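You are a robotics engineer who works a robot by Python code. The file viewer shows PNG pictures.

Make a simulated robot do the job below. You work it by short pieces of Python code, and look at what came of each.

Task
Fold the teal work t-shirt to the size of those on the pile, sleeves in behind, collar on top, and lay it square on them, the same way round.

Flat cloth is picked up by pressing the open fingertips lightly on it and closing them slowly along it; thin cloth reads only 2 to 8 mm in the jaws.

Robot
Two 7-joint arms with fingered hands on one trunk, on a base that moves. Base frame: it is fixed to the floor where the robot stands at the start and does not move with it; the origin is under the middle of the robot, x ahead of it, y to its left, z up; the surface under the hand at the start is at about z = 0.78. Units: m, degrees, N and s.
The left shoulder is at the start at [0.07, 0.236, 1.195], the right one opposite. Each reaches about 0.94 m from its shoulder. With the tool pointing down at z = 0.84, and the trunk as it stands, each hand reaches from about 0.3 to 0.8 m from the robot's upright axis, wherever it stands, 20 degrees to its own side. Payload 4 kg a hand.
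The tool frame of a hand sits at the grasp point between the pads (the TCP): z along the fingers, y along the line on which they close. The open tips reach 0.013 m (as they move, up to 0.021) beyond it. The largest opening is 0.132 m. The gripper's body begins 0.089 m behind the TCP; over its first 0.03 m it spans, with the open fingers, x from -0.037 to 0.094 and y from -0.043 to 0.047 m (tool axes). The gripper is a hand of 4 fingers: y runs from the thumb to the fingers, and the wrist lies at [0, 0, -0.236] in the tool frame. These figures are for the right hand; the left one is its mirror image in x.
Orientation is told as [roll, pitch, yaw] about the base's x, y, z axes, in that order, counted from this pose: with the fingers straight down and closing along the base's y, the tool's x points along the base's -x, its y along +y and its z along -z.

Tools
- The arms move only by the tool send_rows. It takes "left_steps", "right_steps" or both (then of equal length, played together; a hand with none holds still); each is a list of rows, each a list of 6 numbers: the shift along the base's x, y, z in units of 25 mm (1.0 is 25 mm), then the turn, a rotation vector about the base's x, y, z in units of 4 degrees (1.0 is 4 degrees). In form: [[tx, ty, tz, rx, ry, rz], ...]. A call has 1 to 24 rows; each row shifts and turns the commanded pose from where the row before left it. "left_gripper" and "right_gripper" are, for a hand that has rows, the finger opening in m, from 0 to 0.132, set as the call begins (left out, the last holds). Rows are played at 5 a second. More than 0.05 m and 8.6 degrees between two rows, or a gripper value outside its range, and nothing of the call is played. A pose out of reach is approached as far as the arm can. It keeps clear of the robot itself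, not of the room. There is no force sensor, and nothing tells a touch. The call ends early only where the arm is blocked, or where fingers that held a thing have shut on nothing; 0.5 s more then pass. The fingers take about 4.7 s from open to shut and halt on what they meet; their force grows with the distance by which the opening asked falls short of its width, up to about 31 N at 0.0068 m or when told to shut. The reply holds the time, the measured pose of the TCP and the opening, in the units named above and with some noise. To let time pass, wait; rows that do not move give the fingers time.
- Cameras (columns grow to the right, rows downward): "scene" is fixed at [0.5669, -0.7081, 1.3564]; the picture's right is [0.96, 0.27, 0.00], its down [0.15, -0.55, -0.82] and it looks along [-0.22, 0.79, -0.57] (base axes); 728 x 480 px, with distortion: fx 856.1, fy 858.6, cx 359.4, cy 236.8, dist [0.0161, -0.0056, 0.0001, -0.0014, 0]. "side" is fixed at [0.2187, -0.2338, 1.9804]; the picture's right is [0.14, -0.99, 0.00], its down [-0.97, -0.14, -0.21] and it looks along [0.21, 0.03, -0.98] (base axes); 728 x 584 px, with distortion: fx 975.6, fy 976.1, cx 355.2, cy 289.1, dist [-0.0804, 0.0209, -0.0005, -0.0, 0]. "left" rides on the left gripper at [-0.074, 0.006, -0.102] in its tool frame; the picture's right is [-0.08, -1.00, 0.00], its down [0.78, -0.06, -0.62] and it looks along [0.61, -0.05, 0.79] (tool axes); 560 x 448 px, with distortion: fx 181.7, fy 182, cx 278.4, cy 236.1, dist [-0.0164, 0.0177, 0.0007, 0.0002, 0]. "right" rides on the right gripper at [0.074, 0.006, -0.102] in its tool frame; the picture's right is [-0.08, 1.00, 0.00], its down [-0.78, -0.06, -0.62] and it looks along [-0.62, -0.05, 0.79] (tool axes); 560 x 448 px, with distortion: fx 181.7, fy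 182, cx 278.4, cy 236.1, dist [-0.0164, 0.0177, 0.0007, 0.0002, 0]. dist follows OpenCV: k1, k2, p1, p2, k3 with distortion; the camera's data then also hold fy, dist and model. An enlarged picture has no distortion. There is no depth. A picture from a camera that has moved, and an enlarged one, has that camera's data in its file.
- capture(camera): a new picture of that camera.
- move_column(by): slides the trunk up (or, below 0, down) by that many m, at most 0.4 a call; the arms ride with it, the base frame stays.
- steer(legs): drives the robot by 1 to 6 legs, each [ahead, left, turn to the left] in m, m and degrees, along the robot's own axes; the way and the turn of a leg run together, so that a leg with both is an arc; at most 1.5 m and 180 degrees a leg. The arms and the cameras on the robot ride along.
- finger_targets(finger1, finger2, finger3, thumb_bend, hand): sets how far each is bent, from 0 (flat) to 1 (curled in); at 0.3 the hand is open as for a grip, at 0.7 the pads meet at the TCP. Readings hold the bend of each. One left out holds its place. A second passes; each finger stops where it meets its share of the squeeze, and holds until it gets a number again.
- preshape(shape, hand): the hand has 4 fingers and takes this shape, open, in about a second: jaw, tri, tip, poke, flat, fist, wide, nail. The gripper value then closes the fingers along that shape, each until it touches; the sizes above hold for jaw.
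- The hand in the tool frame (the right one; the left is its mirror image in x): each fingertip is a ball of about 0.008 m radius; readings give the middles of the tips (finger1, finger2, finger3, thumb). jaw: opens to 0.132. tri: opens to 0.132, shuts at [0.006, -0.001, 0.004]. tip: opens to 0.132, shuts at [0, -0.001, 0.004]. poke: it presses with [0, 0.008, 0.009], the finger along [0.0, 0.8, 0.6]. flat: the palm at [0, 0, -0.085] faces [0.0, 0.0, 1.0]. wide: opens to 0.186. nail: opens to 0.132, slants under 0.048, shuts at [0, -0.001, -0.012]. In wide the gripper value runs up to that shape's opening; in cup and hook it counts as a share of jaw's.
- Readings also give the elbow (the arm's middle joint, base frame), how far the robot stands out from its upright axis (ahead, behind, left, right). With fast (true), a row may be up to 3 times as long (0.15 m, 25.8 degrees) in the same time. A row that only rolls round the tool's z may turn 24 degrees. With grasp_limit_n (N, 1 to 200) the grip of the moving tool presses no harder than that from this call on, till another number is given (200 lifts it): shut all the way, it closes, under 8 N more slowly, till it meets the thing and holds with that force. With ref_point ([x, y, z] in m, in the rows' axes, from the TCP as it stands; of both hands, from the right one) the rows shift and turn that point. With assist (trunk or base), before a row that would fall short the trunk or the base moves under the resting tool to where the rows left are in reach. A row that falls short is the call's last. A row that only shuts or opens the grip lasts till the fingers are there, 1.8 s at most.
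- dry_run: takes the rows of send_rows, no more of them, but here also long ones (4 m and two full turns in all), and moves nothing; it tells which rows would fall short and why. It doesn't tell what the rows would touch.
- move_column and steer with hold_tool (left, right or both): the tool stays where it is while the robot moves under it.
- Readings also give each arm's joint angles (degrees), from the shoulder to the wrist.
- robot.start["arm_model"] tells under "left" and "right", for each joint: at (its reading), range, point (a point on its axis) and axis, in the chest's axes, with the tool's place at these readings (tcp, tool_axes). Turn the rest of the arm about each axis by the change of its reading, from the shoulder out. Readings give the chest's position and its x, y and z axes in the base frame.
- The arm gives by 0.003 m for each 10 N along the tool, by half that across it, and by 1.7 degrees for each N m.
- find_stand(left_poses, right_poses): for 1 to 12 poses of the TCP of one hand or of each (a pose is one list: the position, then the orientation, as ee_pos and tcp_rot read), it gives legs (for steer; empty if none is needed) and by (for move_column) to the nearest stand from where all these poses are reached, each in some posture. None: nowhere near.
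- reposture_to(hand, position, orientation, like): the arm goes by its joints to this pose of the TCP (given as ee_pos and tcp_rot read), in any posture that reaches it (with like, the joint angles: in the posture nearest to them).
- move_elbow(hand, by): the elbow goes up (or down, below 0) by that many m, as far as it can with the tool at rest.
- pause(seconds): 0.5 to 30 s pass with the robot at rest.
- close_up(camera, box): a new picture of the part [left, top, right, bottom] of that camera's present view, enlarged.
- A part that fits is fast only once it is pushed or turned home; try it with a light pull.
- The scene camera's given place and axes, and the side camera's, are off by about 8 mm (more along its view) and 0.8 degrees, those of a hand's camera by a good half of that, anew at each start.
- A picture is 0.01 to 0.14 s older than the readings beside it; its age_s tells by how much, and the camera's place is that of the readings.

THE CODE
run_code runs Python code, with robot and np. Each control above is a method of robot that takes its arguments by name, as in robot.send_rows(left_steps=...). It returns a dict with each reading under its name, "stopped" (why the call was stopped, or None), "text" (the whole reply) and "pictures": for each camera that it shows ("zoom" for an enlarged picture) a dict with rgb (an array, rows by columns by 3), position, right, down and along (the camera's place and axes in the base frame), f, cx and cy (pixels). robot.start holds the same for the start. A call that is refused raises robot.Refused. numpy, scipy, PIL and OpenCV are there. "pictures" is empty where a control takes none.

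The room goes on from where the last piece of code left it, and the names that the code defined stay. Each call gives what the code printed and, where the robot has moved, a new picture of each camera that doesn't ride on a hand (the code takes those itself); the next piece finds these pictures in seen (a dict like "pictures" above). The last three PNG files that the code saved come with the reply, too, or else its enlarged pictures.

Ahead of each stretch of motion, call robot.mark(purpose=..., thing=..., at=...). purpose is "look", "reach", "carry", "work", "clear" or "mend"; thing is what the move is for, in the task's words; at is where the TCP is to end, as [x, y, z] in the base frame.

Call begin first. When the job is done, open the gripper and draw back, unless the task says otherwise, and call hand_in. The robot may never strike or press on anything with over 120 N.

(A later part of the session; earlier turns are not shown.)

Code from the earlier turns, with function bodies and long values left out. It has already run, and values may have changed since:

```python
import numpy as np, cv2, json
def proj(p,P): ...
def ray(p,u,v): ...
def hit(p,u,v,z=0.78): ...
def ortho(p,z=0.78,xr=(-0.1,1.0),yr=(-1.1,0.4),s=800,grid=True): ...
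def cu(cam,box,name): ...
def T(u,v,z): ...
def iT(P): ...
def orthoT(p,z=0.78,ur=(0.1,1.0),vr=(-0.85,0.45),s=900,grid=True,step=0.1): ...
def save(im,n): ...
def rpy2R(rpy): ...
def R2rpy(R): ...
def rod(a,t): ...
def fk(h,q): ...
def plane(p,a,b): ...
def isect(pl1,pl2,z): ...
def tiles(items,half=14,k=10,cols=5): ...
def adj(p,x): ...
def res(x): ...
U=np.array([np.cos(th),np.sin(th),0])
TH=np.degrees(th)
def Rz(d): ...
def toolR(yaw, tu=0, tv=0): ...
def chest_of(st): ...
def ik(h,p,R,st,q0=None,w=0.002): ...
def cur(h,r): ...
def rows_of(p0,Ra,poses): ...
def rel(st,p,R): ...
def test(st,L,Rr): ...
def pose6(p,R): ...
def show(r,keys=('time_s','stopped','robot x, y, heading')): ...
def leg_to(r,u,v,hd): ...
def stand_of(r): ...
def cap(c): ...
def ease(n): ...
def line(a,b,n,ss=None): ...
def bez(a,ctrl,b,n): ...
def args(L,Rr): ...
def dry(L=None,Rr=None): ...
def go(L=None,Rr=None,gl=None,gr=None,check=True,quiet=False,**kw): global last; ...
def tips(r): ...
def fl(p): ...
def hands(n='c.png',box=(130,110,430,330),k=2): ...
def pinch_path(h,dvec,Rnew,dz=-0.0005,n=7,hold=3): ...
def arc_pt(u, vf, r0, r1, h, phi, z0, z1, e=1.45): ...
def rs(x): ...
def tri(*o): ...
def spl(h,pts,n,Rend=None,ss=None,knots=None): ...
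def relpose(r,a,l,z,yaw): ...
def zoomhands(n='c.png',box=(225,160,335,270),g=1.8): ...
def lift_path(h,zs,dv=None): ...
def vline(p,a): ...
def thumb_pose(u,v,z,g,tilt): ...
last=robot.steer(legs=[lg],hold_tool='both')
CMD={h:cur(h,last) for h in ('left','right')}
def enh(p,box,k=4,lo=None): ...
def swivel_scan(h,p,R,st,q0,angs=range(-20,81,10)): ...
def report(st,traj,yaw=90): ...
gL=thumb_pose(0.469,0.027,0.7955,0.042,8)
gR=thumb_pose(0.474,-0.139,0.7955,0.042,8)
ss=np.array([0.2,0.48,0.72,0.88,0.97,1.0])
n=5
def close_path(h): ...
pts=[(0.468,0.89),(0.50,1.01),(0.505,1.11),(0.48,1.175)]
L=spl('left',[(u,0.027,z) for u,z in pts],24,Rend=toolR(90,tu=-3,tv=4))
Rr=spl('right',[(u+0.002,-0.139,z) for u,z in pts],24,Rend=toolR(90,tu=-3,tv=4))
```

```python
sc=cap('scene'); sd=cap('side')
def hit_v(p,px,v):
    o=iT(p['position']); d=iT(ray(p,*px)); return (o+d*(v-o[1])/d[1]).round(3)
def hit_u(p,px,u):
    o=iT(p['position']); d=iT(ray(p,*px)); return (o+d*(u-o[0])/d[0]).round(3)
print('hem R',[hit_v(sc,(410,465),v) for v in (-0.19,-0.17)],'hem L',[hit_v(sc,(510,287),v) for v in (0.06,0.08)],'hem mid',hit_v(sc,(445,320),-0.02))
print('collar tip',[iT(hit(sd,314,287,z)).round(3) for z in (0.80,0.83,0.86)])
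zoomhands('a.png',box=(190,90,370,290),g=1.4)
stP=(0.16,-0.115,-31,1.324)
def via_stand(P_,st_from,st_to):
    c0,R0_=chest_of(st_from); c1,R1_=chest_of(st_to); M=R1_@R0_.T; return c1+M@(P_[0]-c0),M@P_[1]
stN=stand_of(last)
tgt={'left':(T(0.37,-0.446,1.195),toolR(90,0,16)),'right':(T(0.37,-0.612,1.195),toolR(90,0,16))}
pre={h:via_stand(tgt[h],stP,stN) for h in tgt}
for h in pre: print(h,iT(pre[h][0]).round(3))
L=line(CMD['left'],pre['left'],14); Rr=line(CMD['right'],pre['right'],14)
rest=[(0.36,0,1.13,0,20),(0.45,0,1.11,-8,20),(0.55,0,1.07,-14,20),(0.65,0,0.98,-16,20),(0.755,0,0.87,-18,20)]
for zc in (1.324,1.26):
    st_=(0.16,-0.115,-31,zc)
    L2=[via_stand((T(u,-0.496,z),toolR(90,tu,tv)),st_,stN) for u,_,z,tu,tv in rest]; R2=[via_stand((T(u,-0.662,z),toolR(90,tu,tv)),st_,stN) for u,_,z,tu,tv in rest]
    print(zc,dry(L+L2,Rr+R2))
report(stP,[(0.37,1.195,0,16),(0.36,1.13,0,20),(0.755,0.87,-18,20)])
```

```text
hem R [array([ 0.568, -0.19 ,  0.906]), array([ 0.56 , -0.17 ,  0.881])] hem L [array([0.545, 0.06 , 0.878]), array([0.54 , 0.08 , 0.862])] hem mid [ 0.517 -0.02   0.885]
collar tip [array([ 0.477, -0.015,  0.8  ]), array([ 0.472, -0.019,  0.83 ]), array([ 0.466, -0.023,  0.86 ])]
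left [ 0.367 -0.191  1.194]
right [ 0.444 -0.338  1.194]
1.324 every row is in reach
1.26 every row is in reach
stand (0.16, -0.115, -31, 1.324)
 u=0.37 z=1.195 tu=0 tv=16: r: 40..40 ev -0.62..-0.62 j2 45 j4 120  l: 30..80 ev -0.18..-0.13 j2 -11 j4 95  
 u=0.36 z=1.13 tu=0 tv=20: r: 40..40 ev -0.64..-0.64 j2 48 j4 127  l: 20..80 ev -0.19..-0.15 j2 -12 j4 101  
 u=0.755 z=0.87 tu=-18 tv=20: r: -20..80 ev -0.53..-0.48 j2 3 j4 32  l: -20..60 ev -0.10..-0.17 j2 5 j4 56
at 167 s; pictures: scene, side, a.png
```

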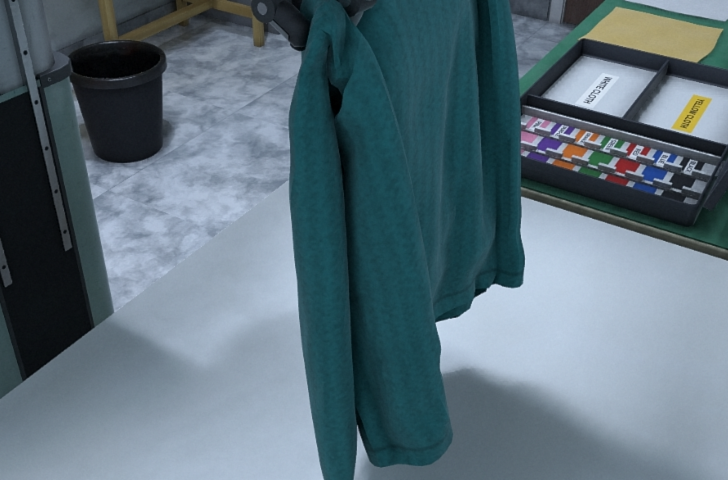

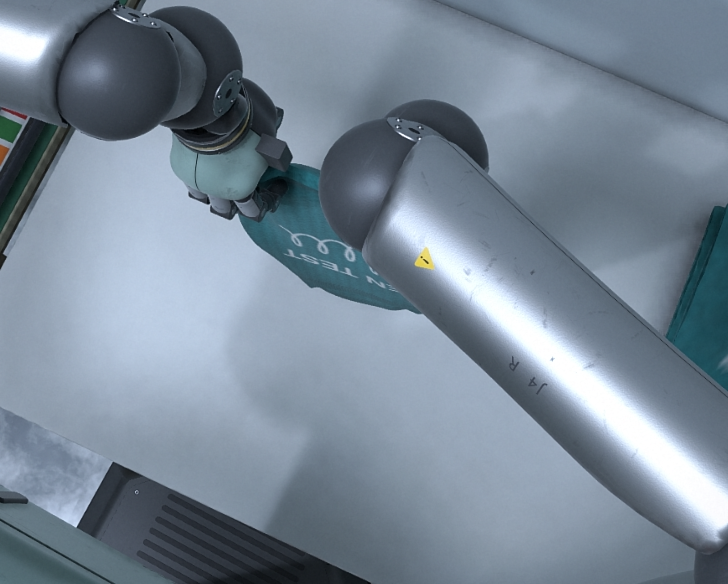

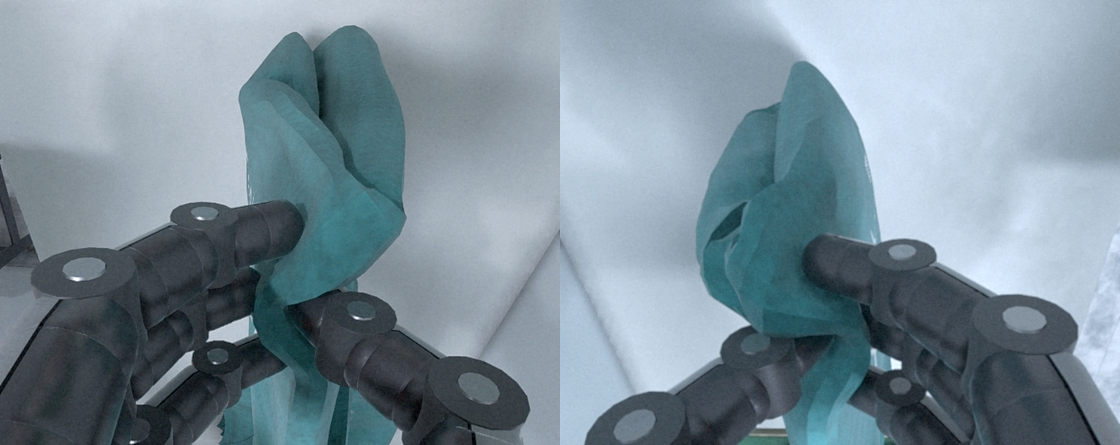

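```python
go(L,Rr)
fake={'robot x, y, heading':[*T(0.11,-0.025,0)[:2],TH-14]}
legs=[leg_to(last,0.11,-0.025,-14),leg_to(fake,0.16,-0.115,-31)]; print(legs)
last=robot.steer(legs=legs); show(last); tips(last)
CMD={h:cur(h,last) for h in ('left','right')}
hands(box=(0,0,560,448),k=1.2)
for h in ('left','right'): F=np.array(last[h+'_fingertips']); print(h,np.linalg.norm(F[1]-F[3]))
```

```text
{'time_s': 169.8, 'stopped': None, 'robot x, y, heading': [0.0218, -0.0053, -19.0]}
 stand [0.022 0.001] -3.3 chest z 1.3244
  left tcp [ 0.367  -0.1939  1.1945] rot [  0.   15.9 117.5] w 0.0029 elbow [0.38 0.17 1.53] q [126.4, -3.5, -89.4, 108.2, -66.2, 19.8, 61.5]
  right tcp [ 0.4436 -0.3393  1.1952] rot [-1.000e-01  1.560e+01  1.177e+02] w 0.0023 elbow [ 0.2  -0.46  1.56] q [154.5, 42.7, -136.4, 128.2, -78.0, 23.9, -52.7]
  err left [ 0.0003 -0.0027  0.    ]  err right [-0.0002 -0.0011  0.0007]
[[0.09059435380513134, -0.012349596469628906, -10.7], [0.08093202590816882, -0.06425040409662015, -17.000000000000004]]
{'time_s': 173.1, 'stopped': None, 'robot x, y, heading': [0.1263, -0.15, -47.1]}
 stand [ 0.162 -0.11 ] -31.4 chest z 1.3244
  left tcp [ 0.3729 -0.4484  1.1944] rot [ 0.  15.9 89.7] w 0.0029 elbow [ 0.55 -0.14  1.53] q [126.4, -3.5, -89.4, 108.3, -66.2, 19.7, 61.7]
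  right tcp [ 0.373  -0.6129  1.1944] rot [ 0.  15.7 90. ] w 0.0023 elbow [ 0.1  -0.61  1.56] q [154.4, 42.6, -136.4, 128.2, -78.0, 23.8, -53.0]
  left tips [[0.3742, -0.4269, 1.185], [0.3658, -0.4493, 1.1898], [0.3774, -0.4715, 1.1976], [0.3864, -0.4496, 1.1927]] tool z [0.0031 0.0047 0.0032 0.0019] bend [0.74, 0.7, 0.75, 0.66]
  right tips [[0.3774, -0.6357, 1.1994], [0.3655, -0.6141, 1.1884], [0.3752, -0.5924, 1.1849], [0.3856, -0.6132, 1.1925]] tool z [0.0014 0.0061 0.0036 0.0019] bend [0.76, 0.7, 0.74, 0.66]
left 0.020813457185196314
right 0.020535091916034854
at 175 s; pictures: scene, side, c.png
```

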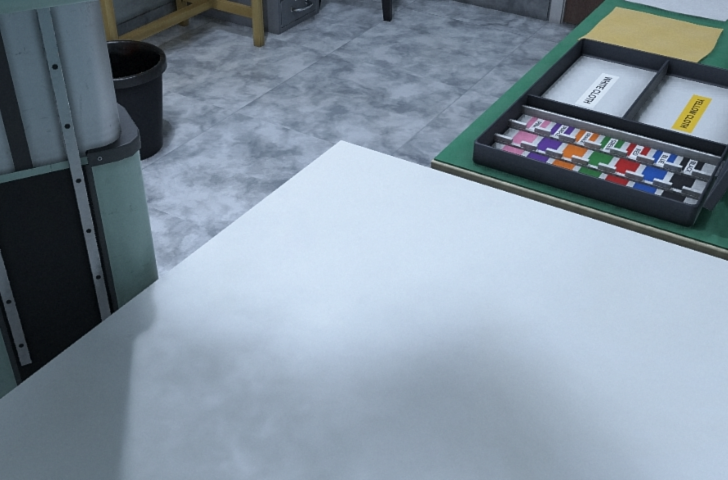

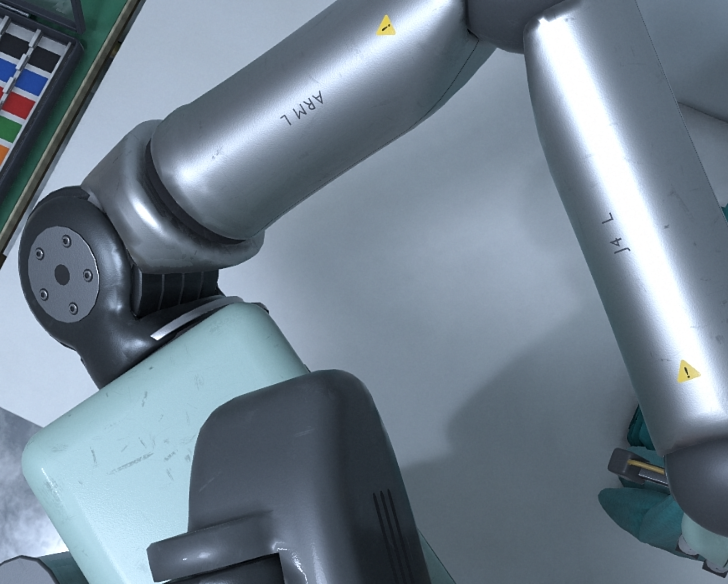

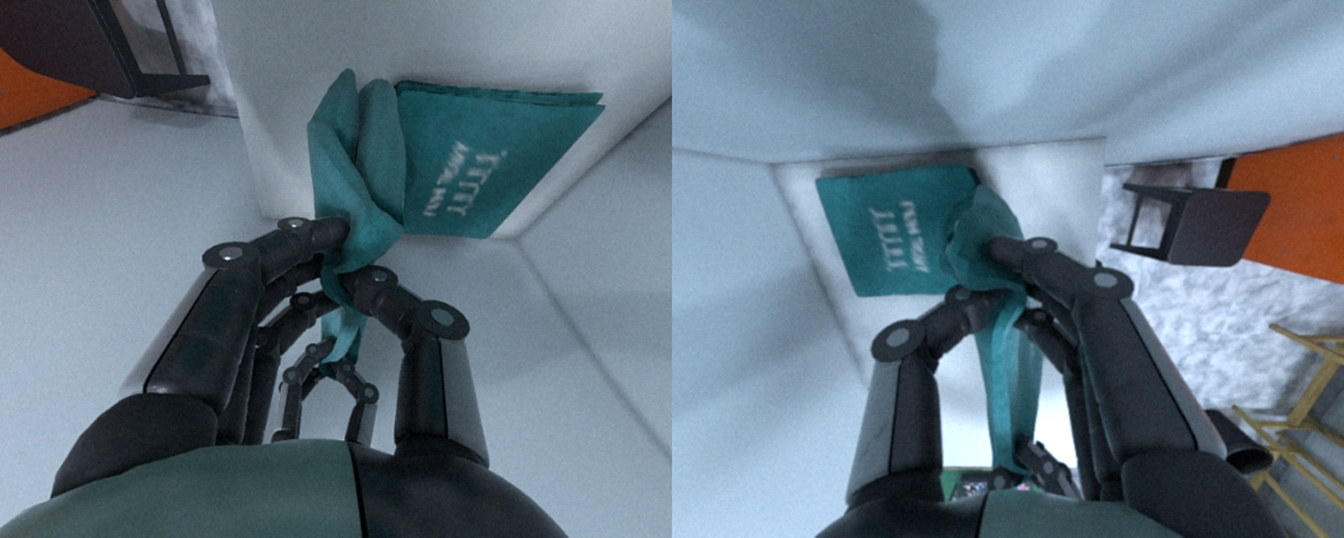

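```python
def hcap(h):
    r=robot.capture(camera=h); p=dict(r['pictures'][h]); _,R=cur(h,r if h+'_ee_pos' in r else last)
    p['position']=p['position']+R@np.array([0.005,-0.0035,0]); return p
pl3,pr3=hcap('left'),hcap('right')
kw=dict(ur=(0.25,0.95),vr=(-0.8,-0.35),s=1400,step=0.05)
save(np.hstack([orthoT(pl3,z=0.835,**kw),orthoT(pr3,z=0.835,**kw)]),'a.png')
kw=dict(ur=(0.1,0.95),vr=(-0.85,-0.35),s=1100,step=0.05)
save(np.hstack([orthoT(pl3,z=0.78,**kw),orthoT(pr3,z=0.78,**kw)]),'b.png')
print('far left',tri((pl3,606/1.2,106/1.2),(pr3,(859-672)/1.2,297/1.2)))
print('far right',tri((pl3,487/1.2,238/1.2),(pr3,(816-672)/1.2,179/1.2)))
print('table corner',tri((pl3,517/1.2,238/1.2),(pr3,(774-672)/1.2,166/1.2)))
```

```text
far left (array([ 0.7726, -0.4472,  0.8385]), [array([-9.,  0.]), array([-4.1,  1.8])])
far right (array([ 0.7755, -0.7141,  0.8322]), [array([-3.8, -1.3]), array([-5.5,  0.8])])
table corner (array([ 0.9049, -0.7495,  0.7785]), [array([-5. , -1.6]), array([-7.7,  0.8])])
at 176 s; pictures: a.png, b.png
```

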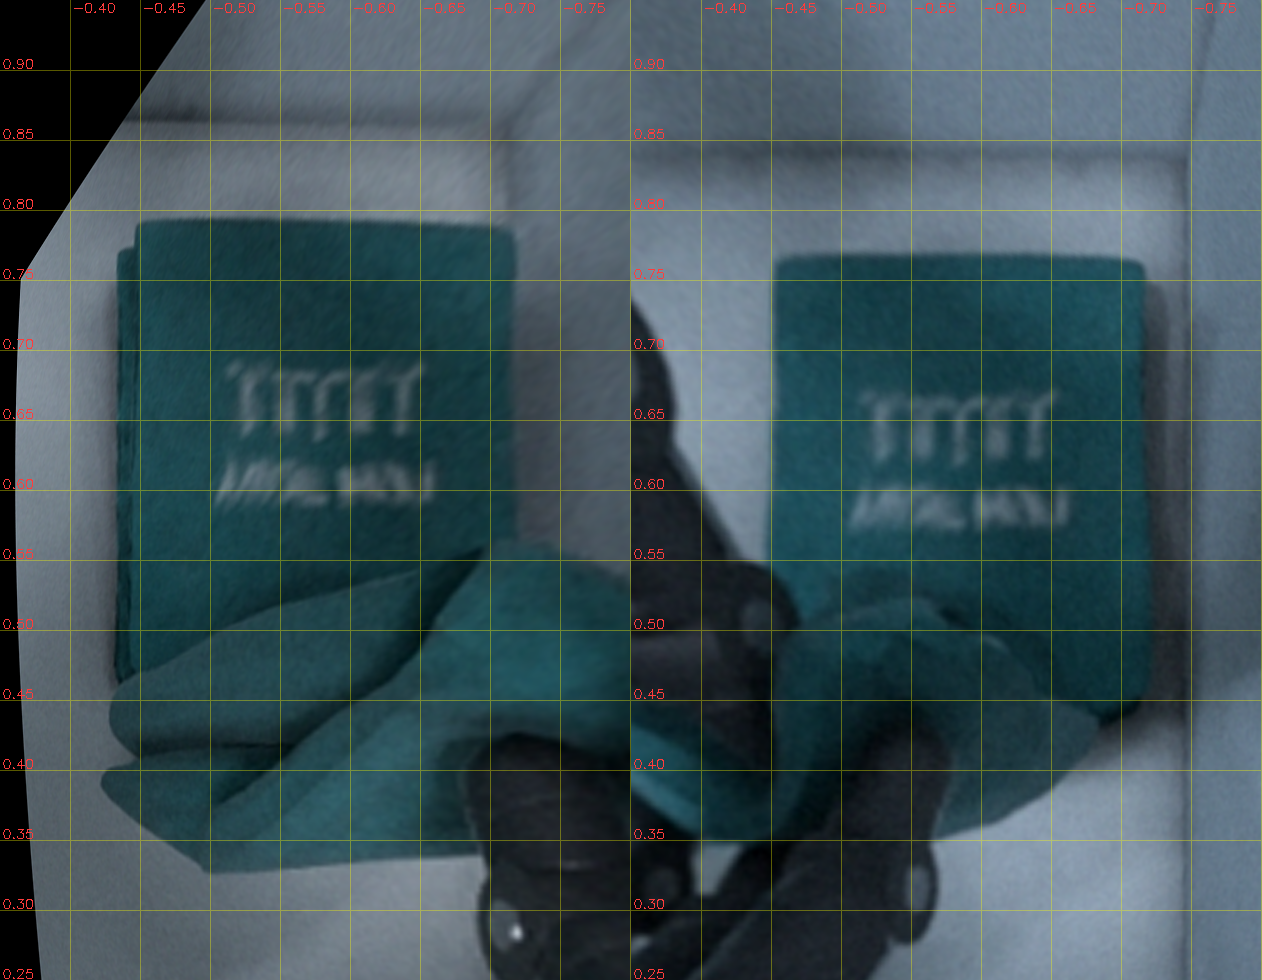

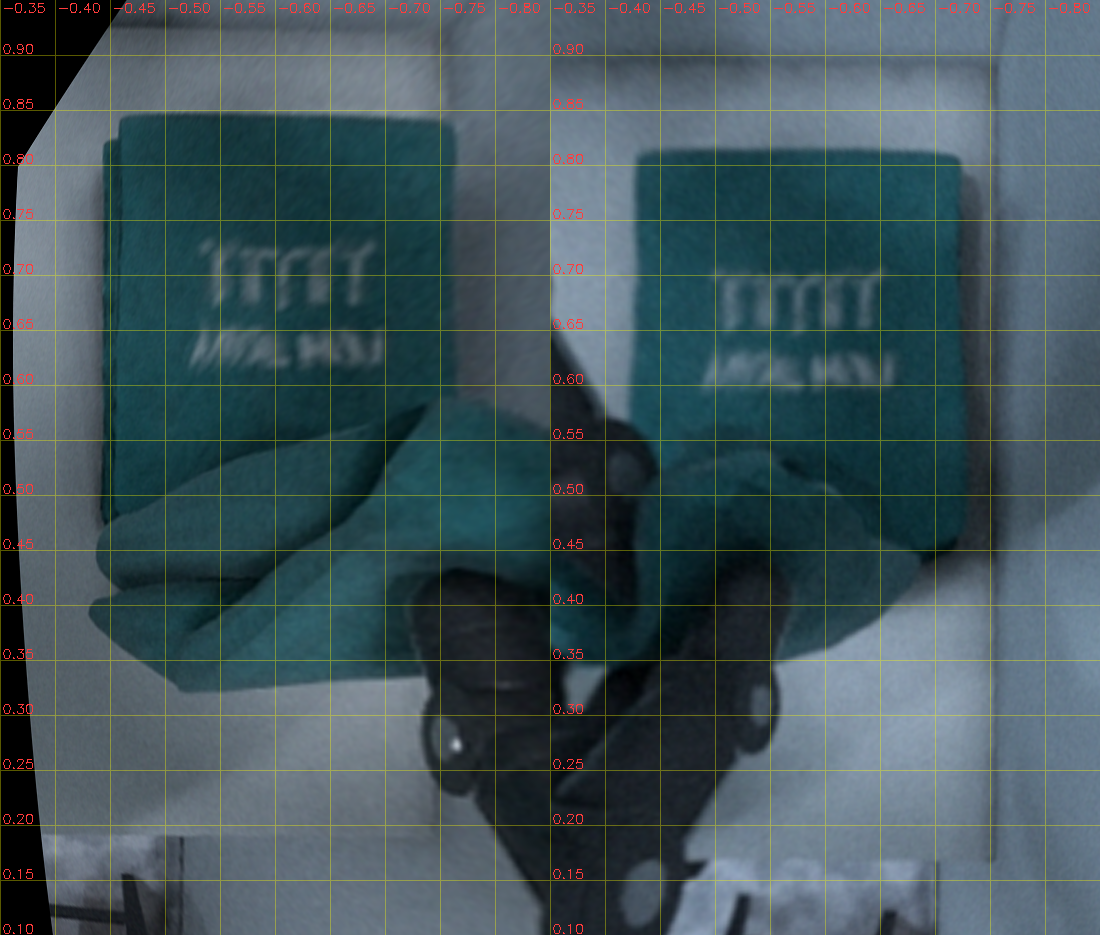

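```python
print('left shoulder corner',[iT(hit(cap('side'),599,497,z)).round(3) for z in (0.87,0.89)])
def both(pts,n,tu,tv,knots=None,ss=None,half=0.0825):
    return (spl('left',[(u,v+half,z) for u,v,z in pts],n,Rend=toolR(90,tu,tv),knots=knots,ss=ss),spl('right',[(u,v-half,z) for u,v,z in pts],n,Rend=toolR(90,tu,tv),knots=knots,ss=ss))
L,Rr=both([(0.358,-0.562,1.15),(0.39,-0.573,1.122),(0.47,-0.574,1.112)],18,-8,19)
go(L,Rr); tips(last); hands(box=(0,0,560,448),k=1.2)
```

```text
left shoulder corner [array([ 0.375, -0.418,  0.87 ]), array([ 0.373, -0.413,  0.89 ])]
{'time_s': 180.3, 'stopped': None, 'robot x, y, heading': [0.1265, -0.1498, -47.1]}
 stand [ 0.162 -0.11 ] -31.4 chest z 1.325
  left tcp [ 0.4698 -0.4913  1.111 ] rot [-7.8 18.9 88.6] w 0.0029 elbow [ 0.57 -0.16  1.49] q [120.1, -5.0, -104.3, 102.1, -60.4, 6.1, 51.7]
  right tcp [ 0.4696 -0.6552  1.1118] rot [-7.9 18.7 89.1] w 0.0023 elbow [ 0.17 -0.64  1.51] q [134.9, 40.1, -134.9, 116.6, -69.1, 3.9, -54.3]
  err left [-0.0002  0.0002 -0.001 ]  err right [-0.0004  0.0013 -0.0002]
  left tips [[0.4721, -0.4703, 1.1009], [0.4633, -0.4926, 1.1056], [0.4743, -0.514, 1.1161], [0.4834, -0.4922, 1.1111]] tool z [0.0029 0.0047 0.0032 0.0019] bend [0.74, 0.7, 0.75, 0.66]
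  right tips [[0.4738, -0.6776, 1.1185], [0.463, -0.6569, 1.1049], [0.4726, -0.6351, 1.1016], [0.4824, -0.6551, 1.1116]] tool z [0.0014 0.0061 0.0036 0.0019] bend [0.76, 0.7, 0.74, 0.66]
at 181 s; pictures: scene, side, c.png
```

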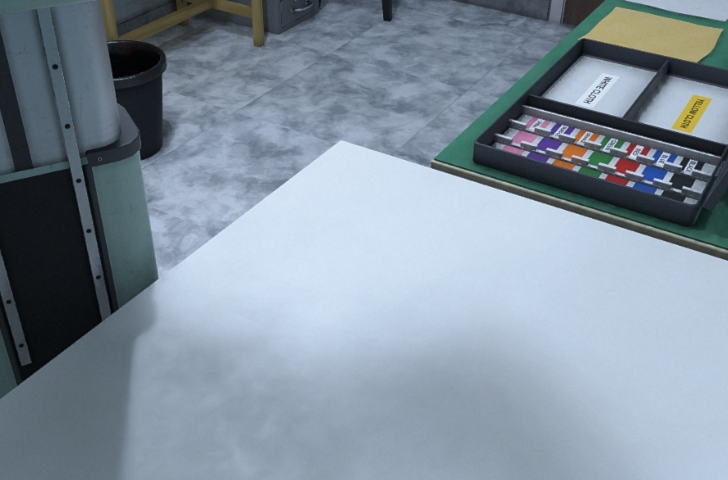

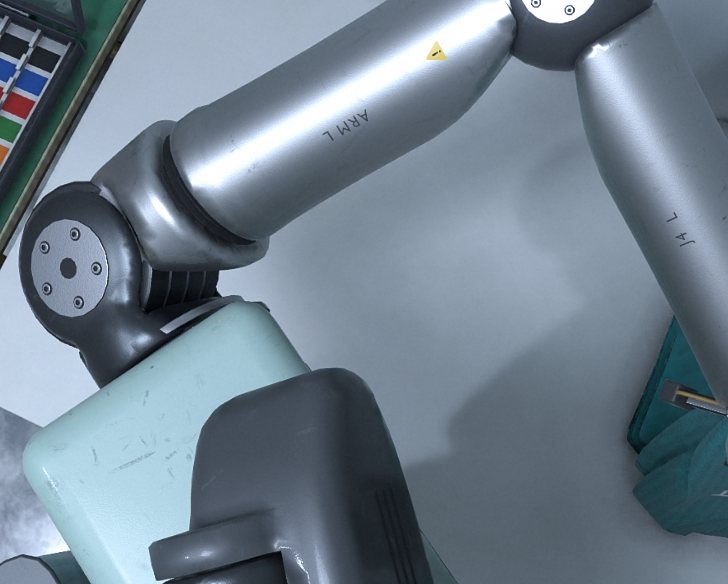

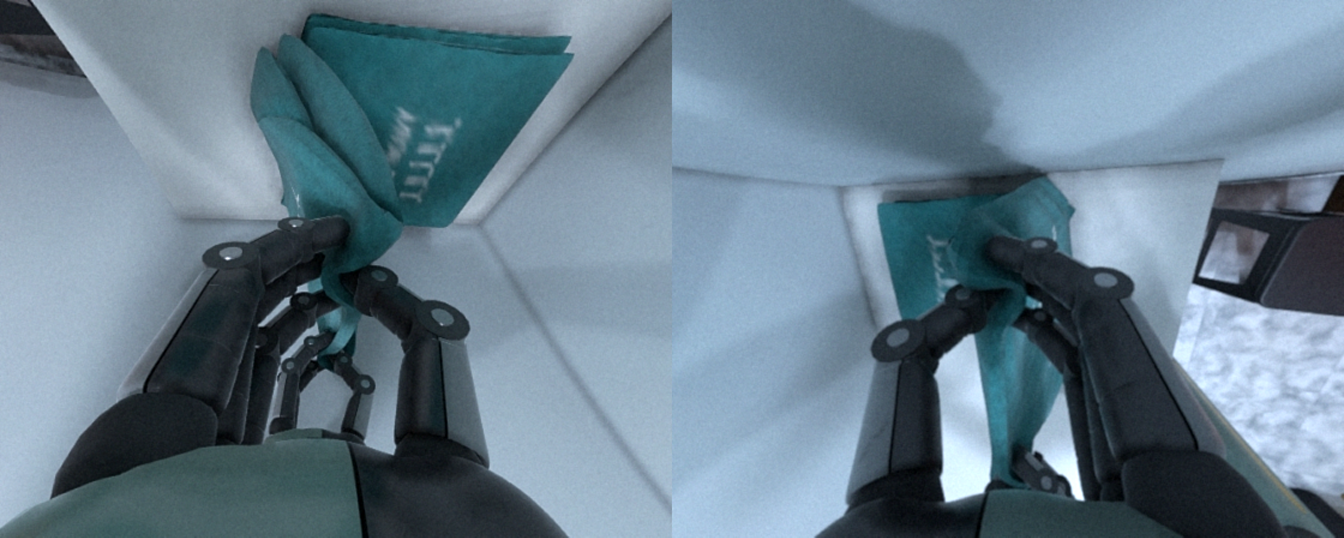

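```python
L,Rr=both([(0.55,-0.577,1.072),(0.635,-0.579,0.992)],13,-14,20)
go(L,Rr); tips(last); hands(box=(0,0,560,448),k=1.2)
kw=dict(ur=(0.25,0.95),vr=(-0.8,-0.35),s=1400,step=0.05)
save(np.hstack([orthoT(hcap('left'),z=0.84,**kw),orthoT(hcap('right'),z=0.84,**kw)]),'a.png')
cu('side',[590,360,728,560],'b.png');
```

```text
{'time_s': 183.8, 'stopped': None, 'robot x, y, heading': [0.1265, -0.1498, -47.1]}
 stand [ 0.162 -0.11 ] -31.4 chest z 1.3244
  left tcp [ 0.6345 -0.4966  0.9911] rot [-14.3  19.8  87.2] w 0.0029 elbow [ 0.62 -0.14  1.41] q [107.4, 0.0, -121.9, 88.9, -48.1, -4.3, 31.3]
  right tcp [ 0.6348 -0.6605  0.992 ] rot [-14.2  19.8  87.9] w 0.0023 elbow [ 0.31 -0.62  1.39] q [105.2, 24.8, -123.5, 84.1, -61.4, -7.9, -62.6]
  err left [-0.0005 -0.0001 -0.0009]  err right [-0.0002  0.001   0.    ]
  left tips [[0.6376, -0.4758, 0.9809], [0.6287, -0.4981, 0.985], [0.6387, -0.5192, 0.9971], [0.648, -0.4974, 0.9927]] tool z [0.0029 0.0047 0.0032 0.0019] bend [0.74, 0.7, 0.75, 0.66]
  right tips [[0.6386, -0.6826, 0.9996], [0.629, -0.6624, 0.9845], [0.6386, -0.6406, 0.9817], [0.6475, -0.6602, 0.9931]] tool z [0.0014 0.0061 0.0036 0.0019] bend [0.76, 0.7, 0.74, 0.66]
at 184 s; pictures: scene, side, c.png, a.png, b.png
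```

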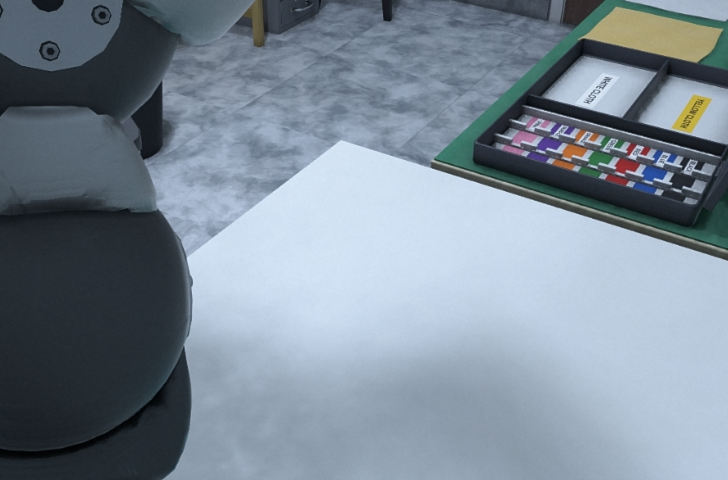

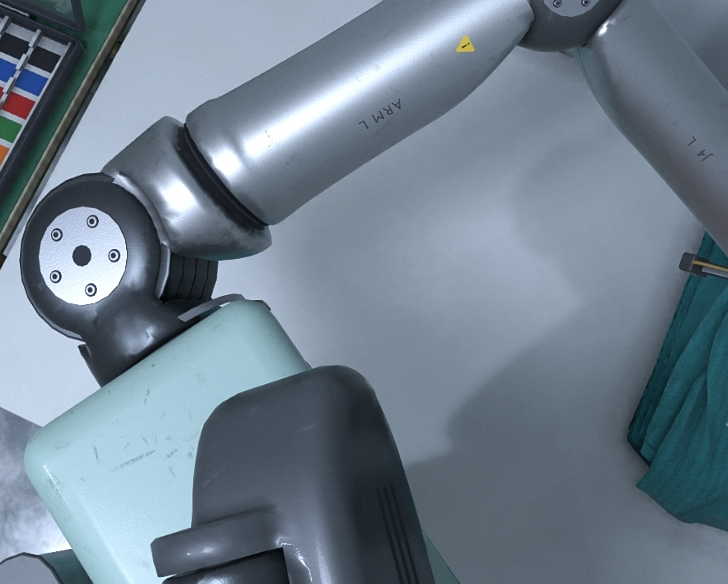

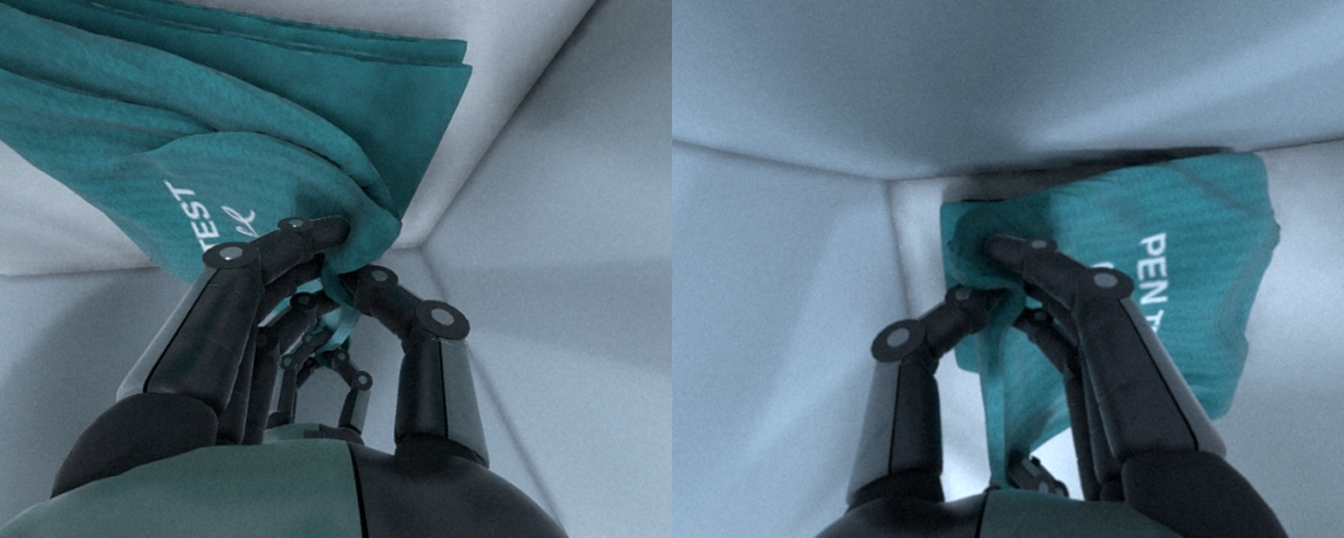

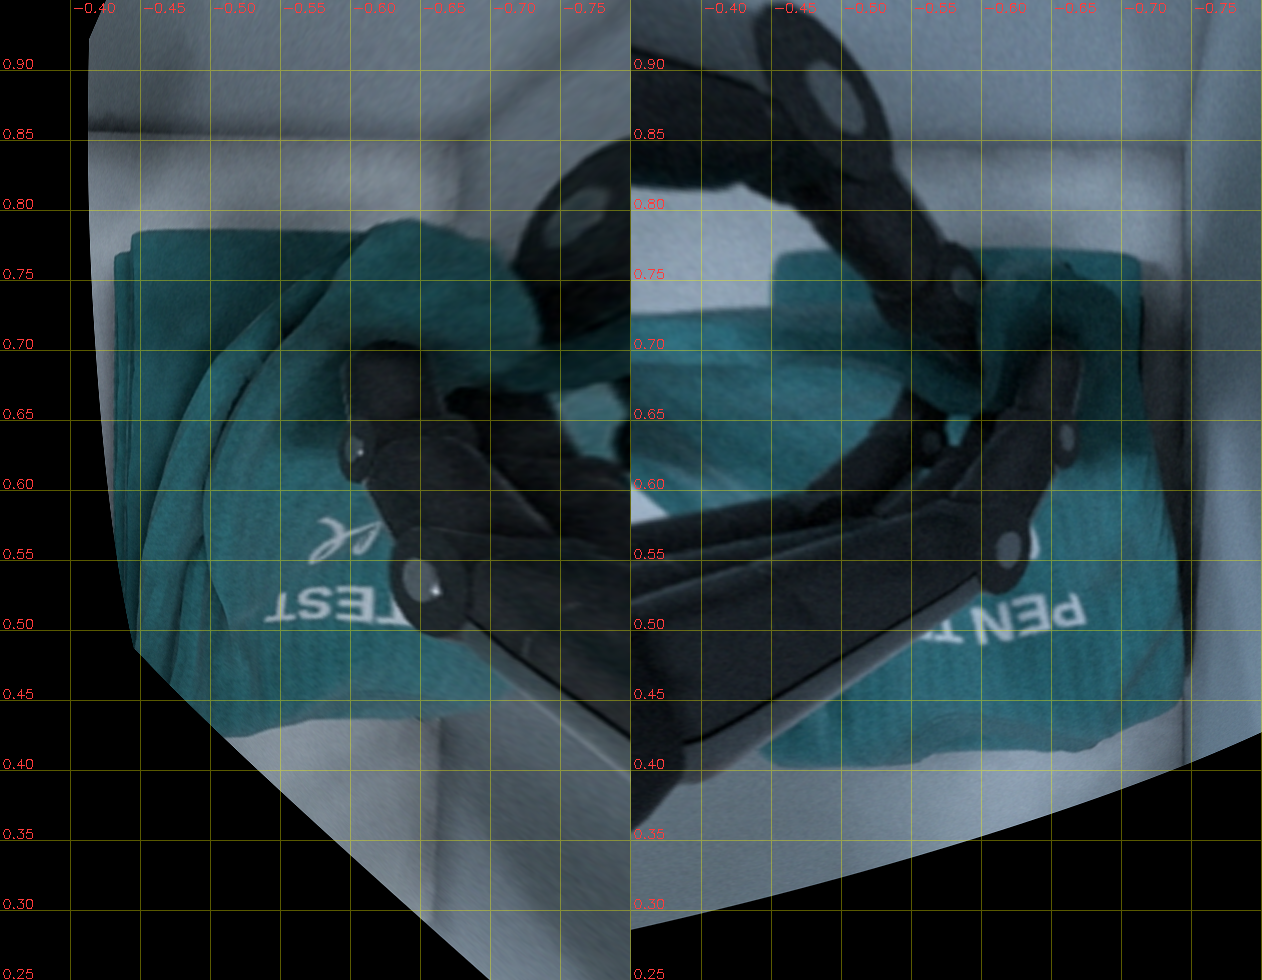

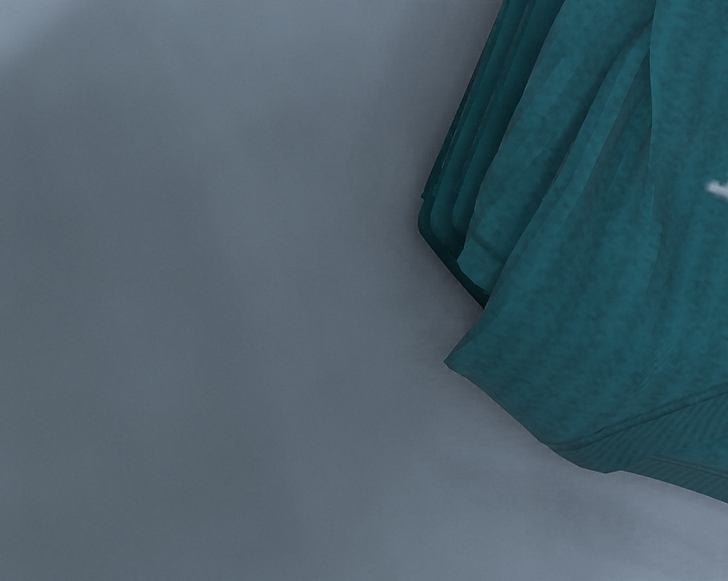

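```python
pr4=hcap('right'); pl4=hcap('left'); sd=cap('side')
save(cv2.resize(np.clip(pr4['rgb'][100:380,330:540]*1.4,0,255).astype(np.uint8),None,fx=4,fy=4,interpolation=cv2.INTER_CUBIC),'a.png')
save(cv2.resize(np.clip(pl4['rgb'][0:260,0:420]*1.5,0,255).astype(np.uint8),None,fx=3,fy=3,interpolation=cv2.INTER_CUBIC),'b.png')
save(orthoT(sd,z=0.85,ur=(0.3,0.7),vr=(-0.65,-0.35),s=2500,step=0.025),'c.png')
print('L shoulder',tri((sd,636.5,486),(pr4,(1222-672)/1.2,417/1.2)))
print('R shoulder',[iT(hit(pr4,(1260-672)/1.2,154/1.2,z)).round(3) for z in (0.83,0.85,0.87)])
print('R tip',[iT(hit(pr4,(1280-672)/1.2,230/1.2,z)).round(3) for z in (0.81,0.83,0.85)])
print('L tip',tri((sd,688,524),(pr4,(1249-672)/1.2,345/1.2)))
```

```text
L shoulder (array([ 0.4079, -0.4566,  0.8467]), [array([-0.6, -2.3]), array([ 2.3, -0.4])])
R shoulder [array([ 0.441, -0.742,  0.83 ]), array([ 0.453, -0.739,  0.85 ]), array([ 0.465, -0.736,  0.87 ])]
R tip [array([ 0.394, -0.673,  0.81 ]), array([ 0.408, -0.675,  0.83 ]), array([ 0.422, -0.677,  0.85 ])]
L tip (array([ 0.3904, -0.5397,  0.8183]), [array([0.9, 1.9]), array([-2.2,  0.7])])
at 184 s; pictures: a.png, b.png, c.png
```

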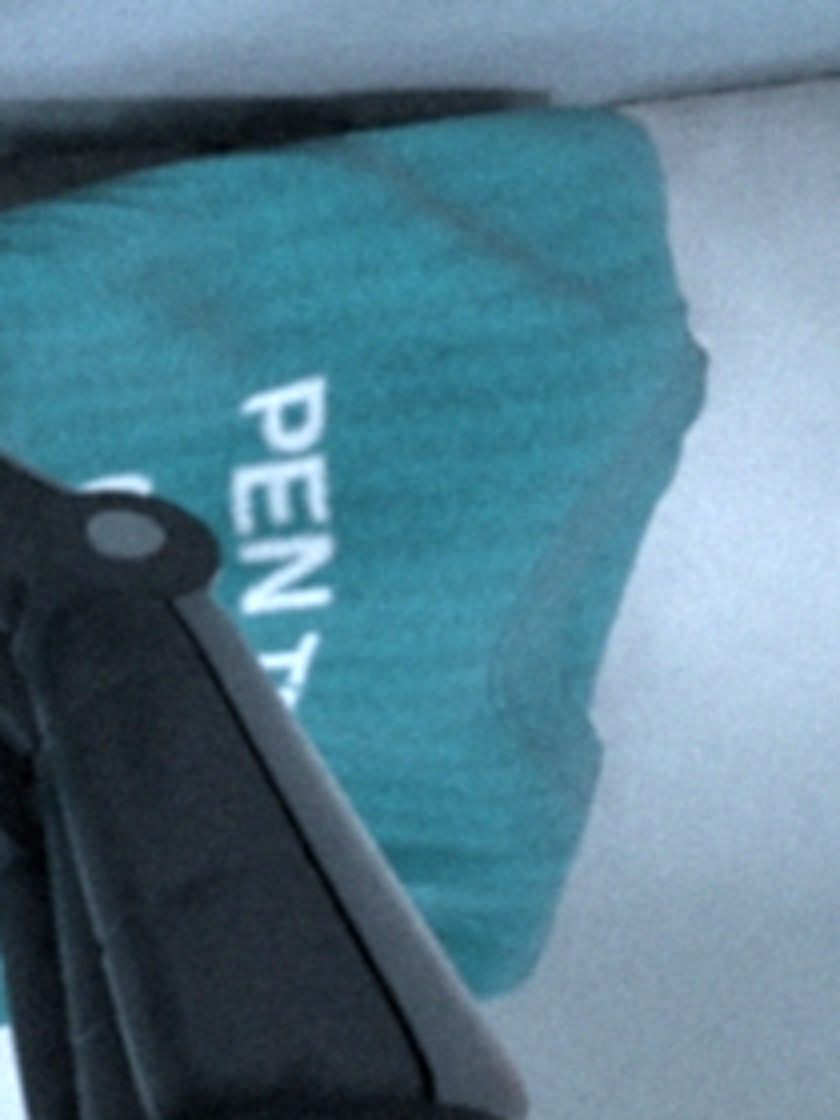

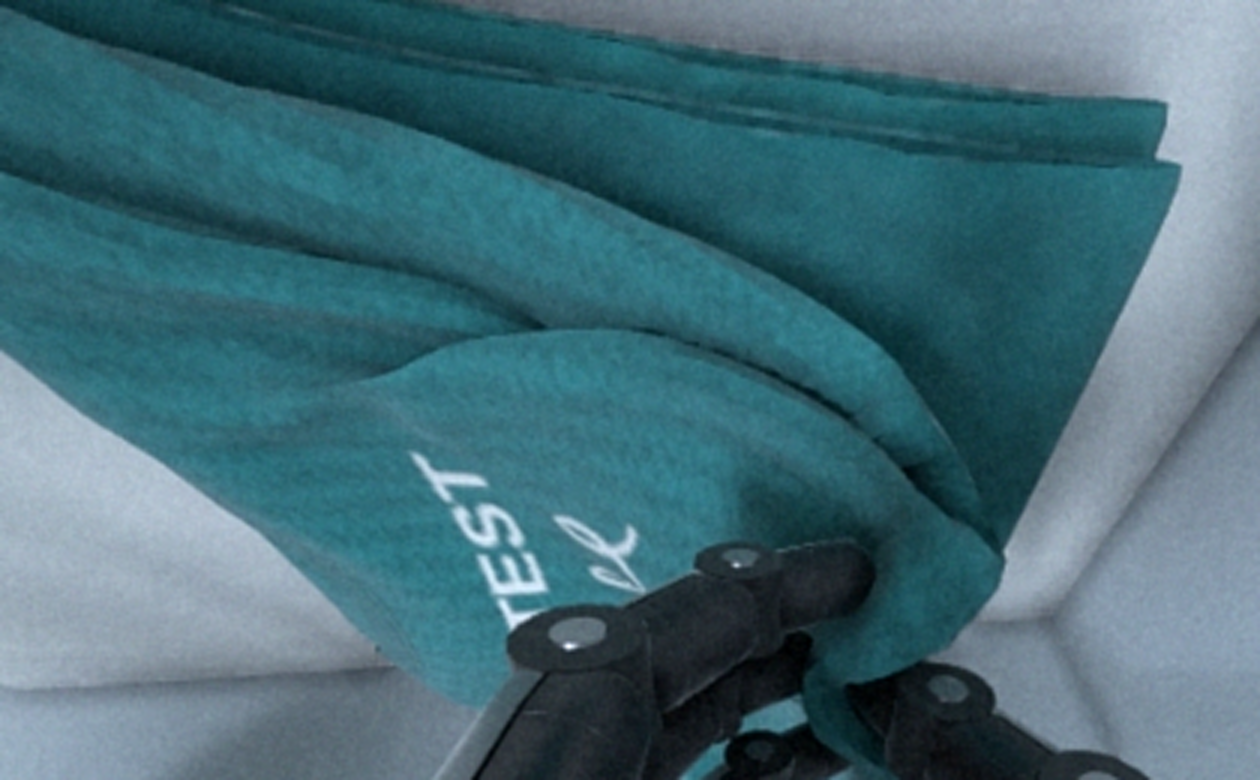

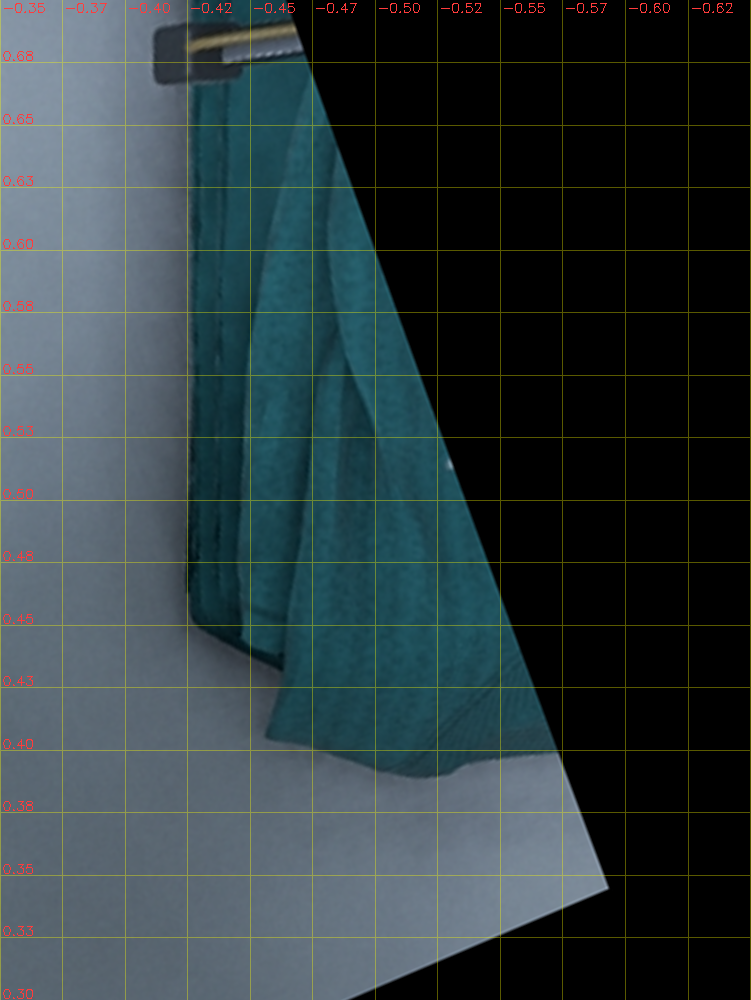

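```python
pts=[(0.70,-0.570,0.935),(0.738,-0.574,0.885)]
L=spl('left',[(u+0.005,v+0.085,z) for u,v,z in pts],11,Rend=toolR(90,-14,18))
Rr=spl('right',[(u-0.003,v-0.085,z) for u,v,z in pts],11,Rend=toolR(90,-14,18))
go(L,Rr); tips(last); hands(box=(0,0,560,448),k=1.2)
kw=dict(ur=(0.3,0.9),vr=(-0.8,-0.35),s=1400,step=0.05)
save(np.hstack([orthoT(hcap('left'),z=0.85,**kw),orthoT(hcap('right'),z=0.85,**kw)]),'a.png')
save(orthoT(cap('side'),z=0.85,ur=(0.3,0.8),vr=(-0.65,-0.35),s=2000,step=0.025),'b.png')
```

```text
{'time_s': 186.6, 'stopped': None, 'robot x, y, heading': [0.1264, -0.1498, -47.1]}
 stand [ 0.162 -0.11 ] -31.4 chest z 1.3231
  left tcp [ 0.7428 -0.4901  0.8847] rot [-14.3  17.8  87.7] w 0.0029 elbow [ 0.63 -0.14  1.31] q [89.9, 1.7, -122.3, 63.3, -44.3, -2.5, 8.2]
  right tcp [ 0.7369 -0.6567  0.8854] rot [-14.3  18.1  88.1] w 0.0023 elbow [ 0.4  -0.53  1.28] q [86.1, 3.7, -124.6, 39.7, -53.0, 2.2, -76.6]
  err left [-0.0002 -0.0011 -0.0003]  err right [0.0019 0.0023 0.0004]
  left tips [[0.7458, -0.4688, 0.8753], [0.7371, -0.4914, 0.8786], [0.7473, -0.5128, 0.8899], [0.7564, -0.4907, 0.8863]] tool z [0.0029 0.0047 0.0032 0.0019] bend [0.74, 0.7, 0.75, 0.66]
  right tips [[0.7408, -0.6791, 0.8924], [0.7311, -0.6584, 0.8779], [0.7406, -0.6365, 0.8757], [0.7496, -0.6564, 0.8865]] tool z [0.0014 0.0061 0.0036 0.0019] bend [0.76, 0.7, 0.74, 0.66]
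at 187 s; pictures: scene, side, c.png, a.png, b.png
```

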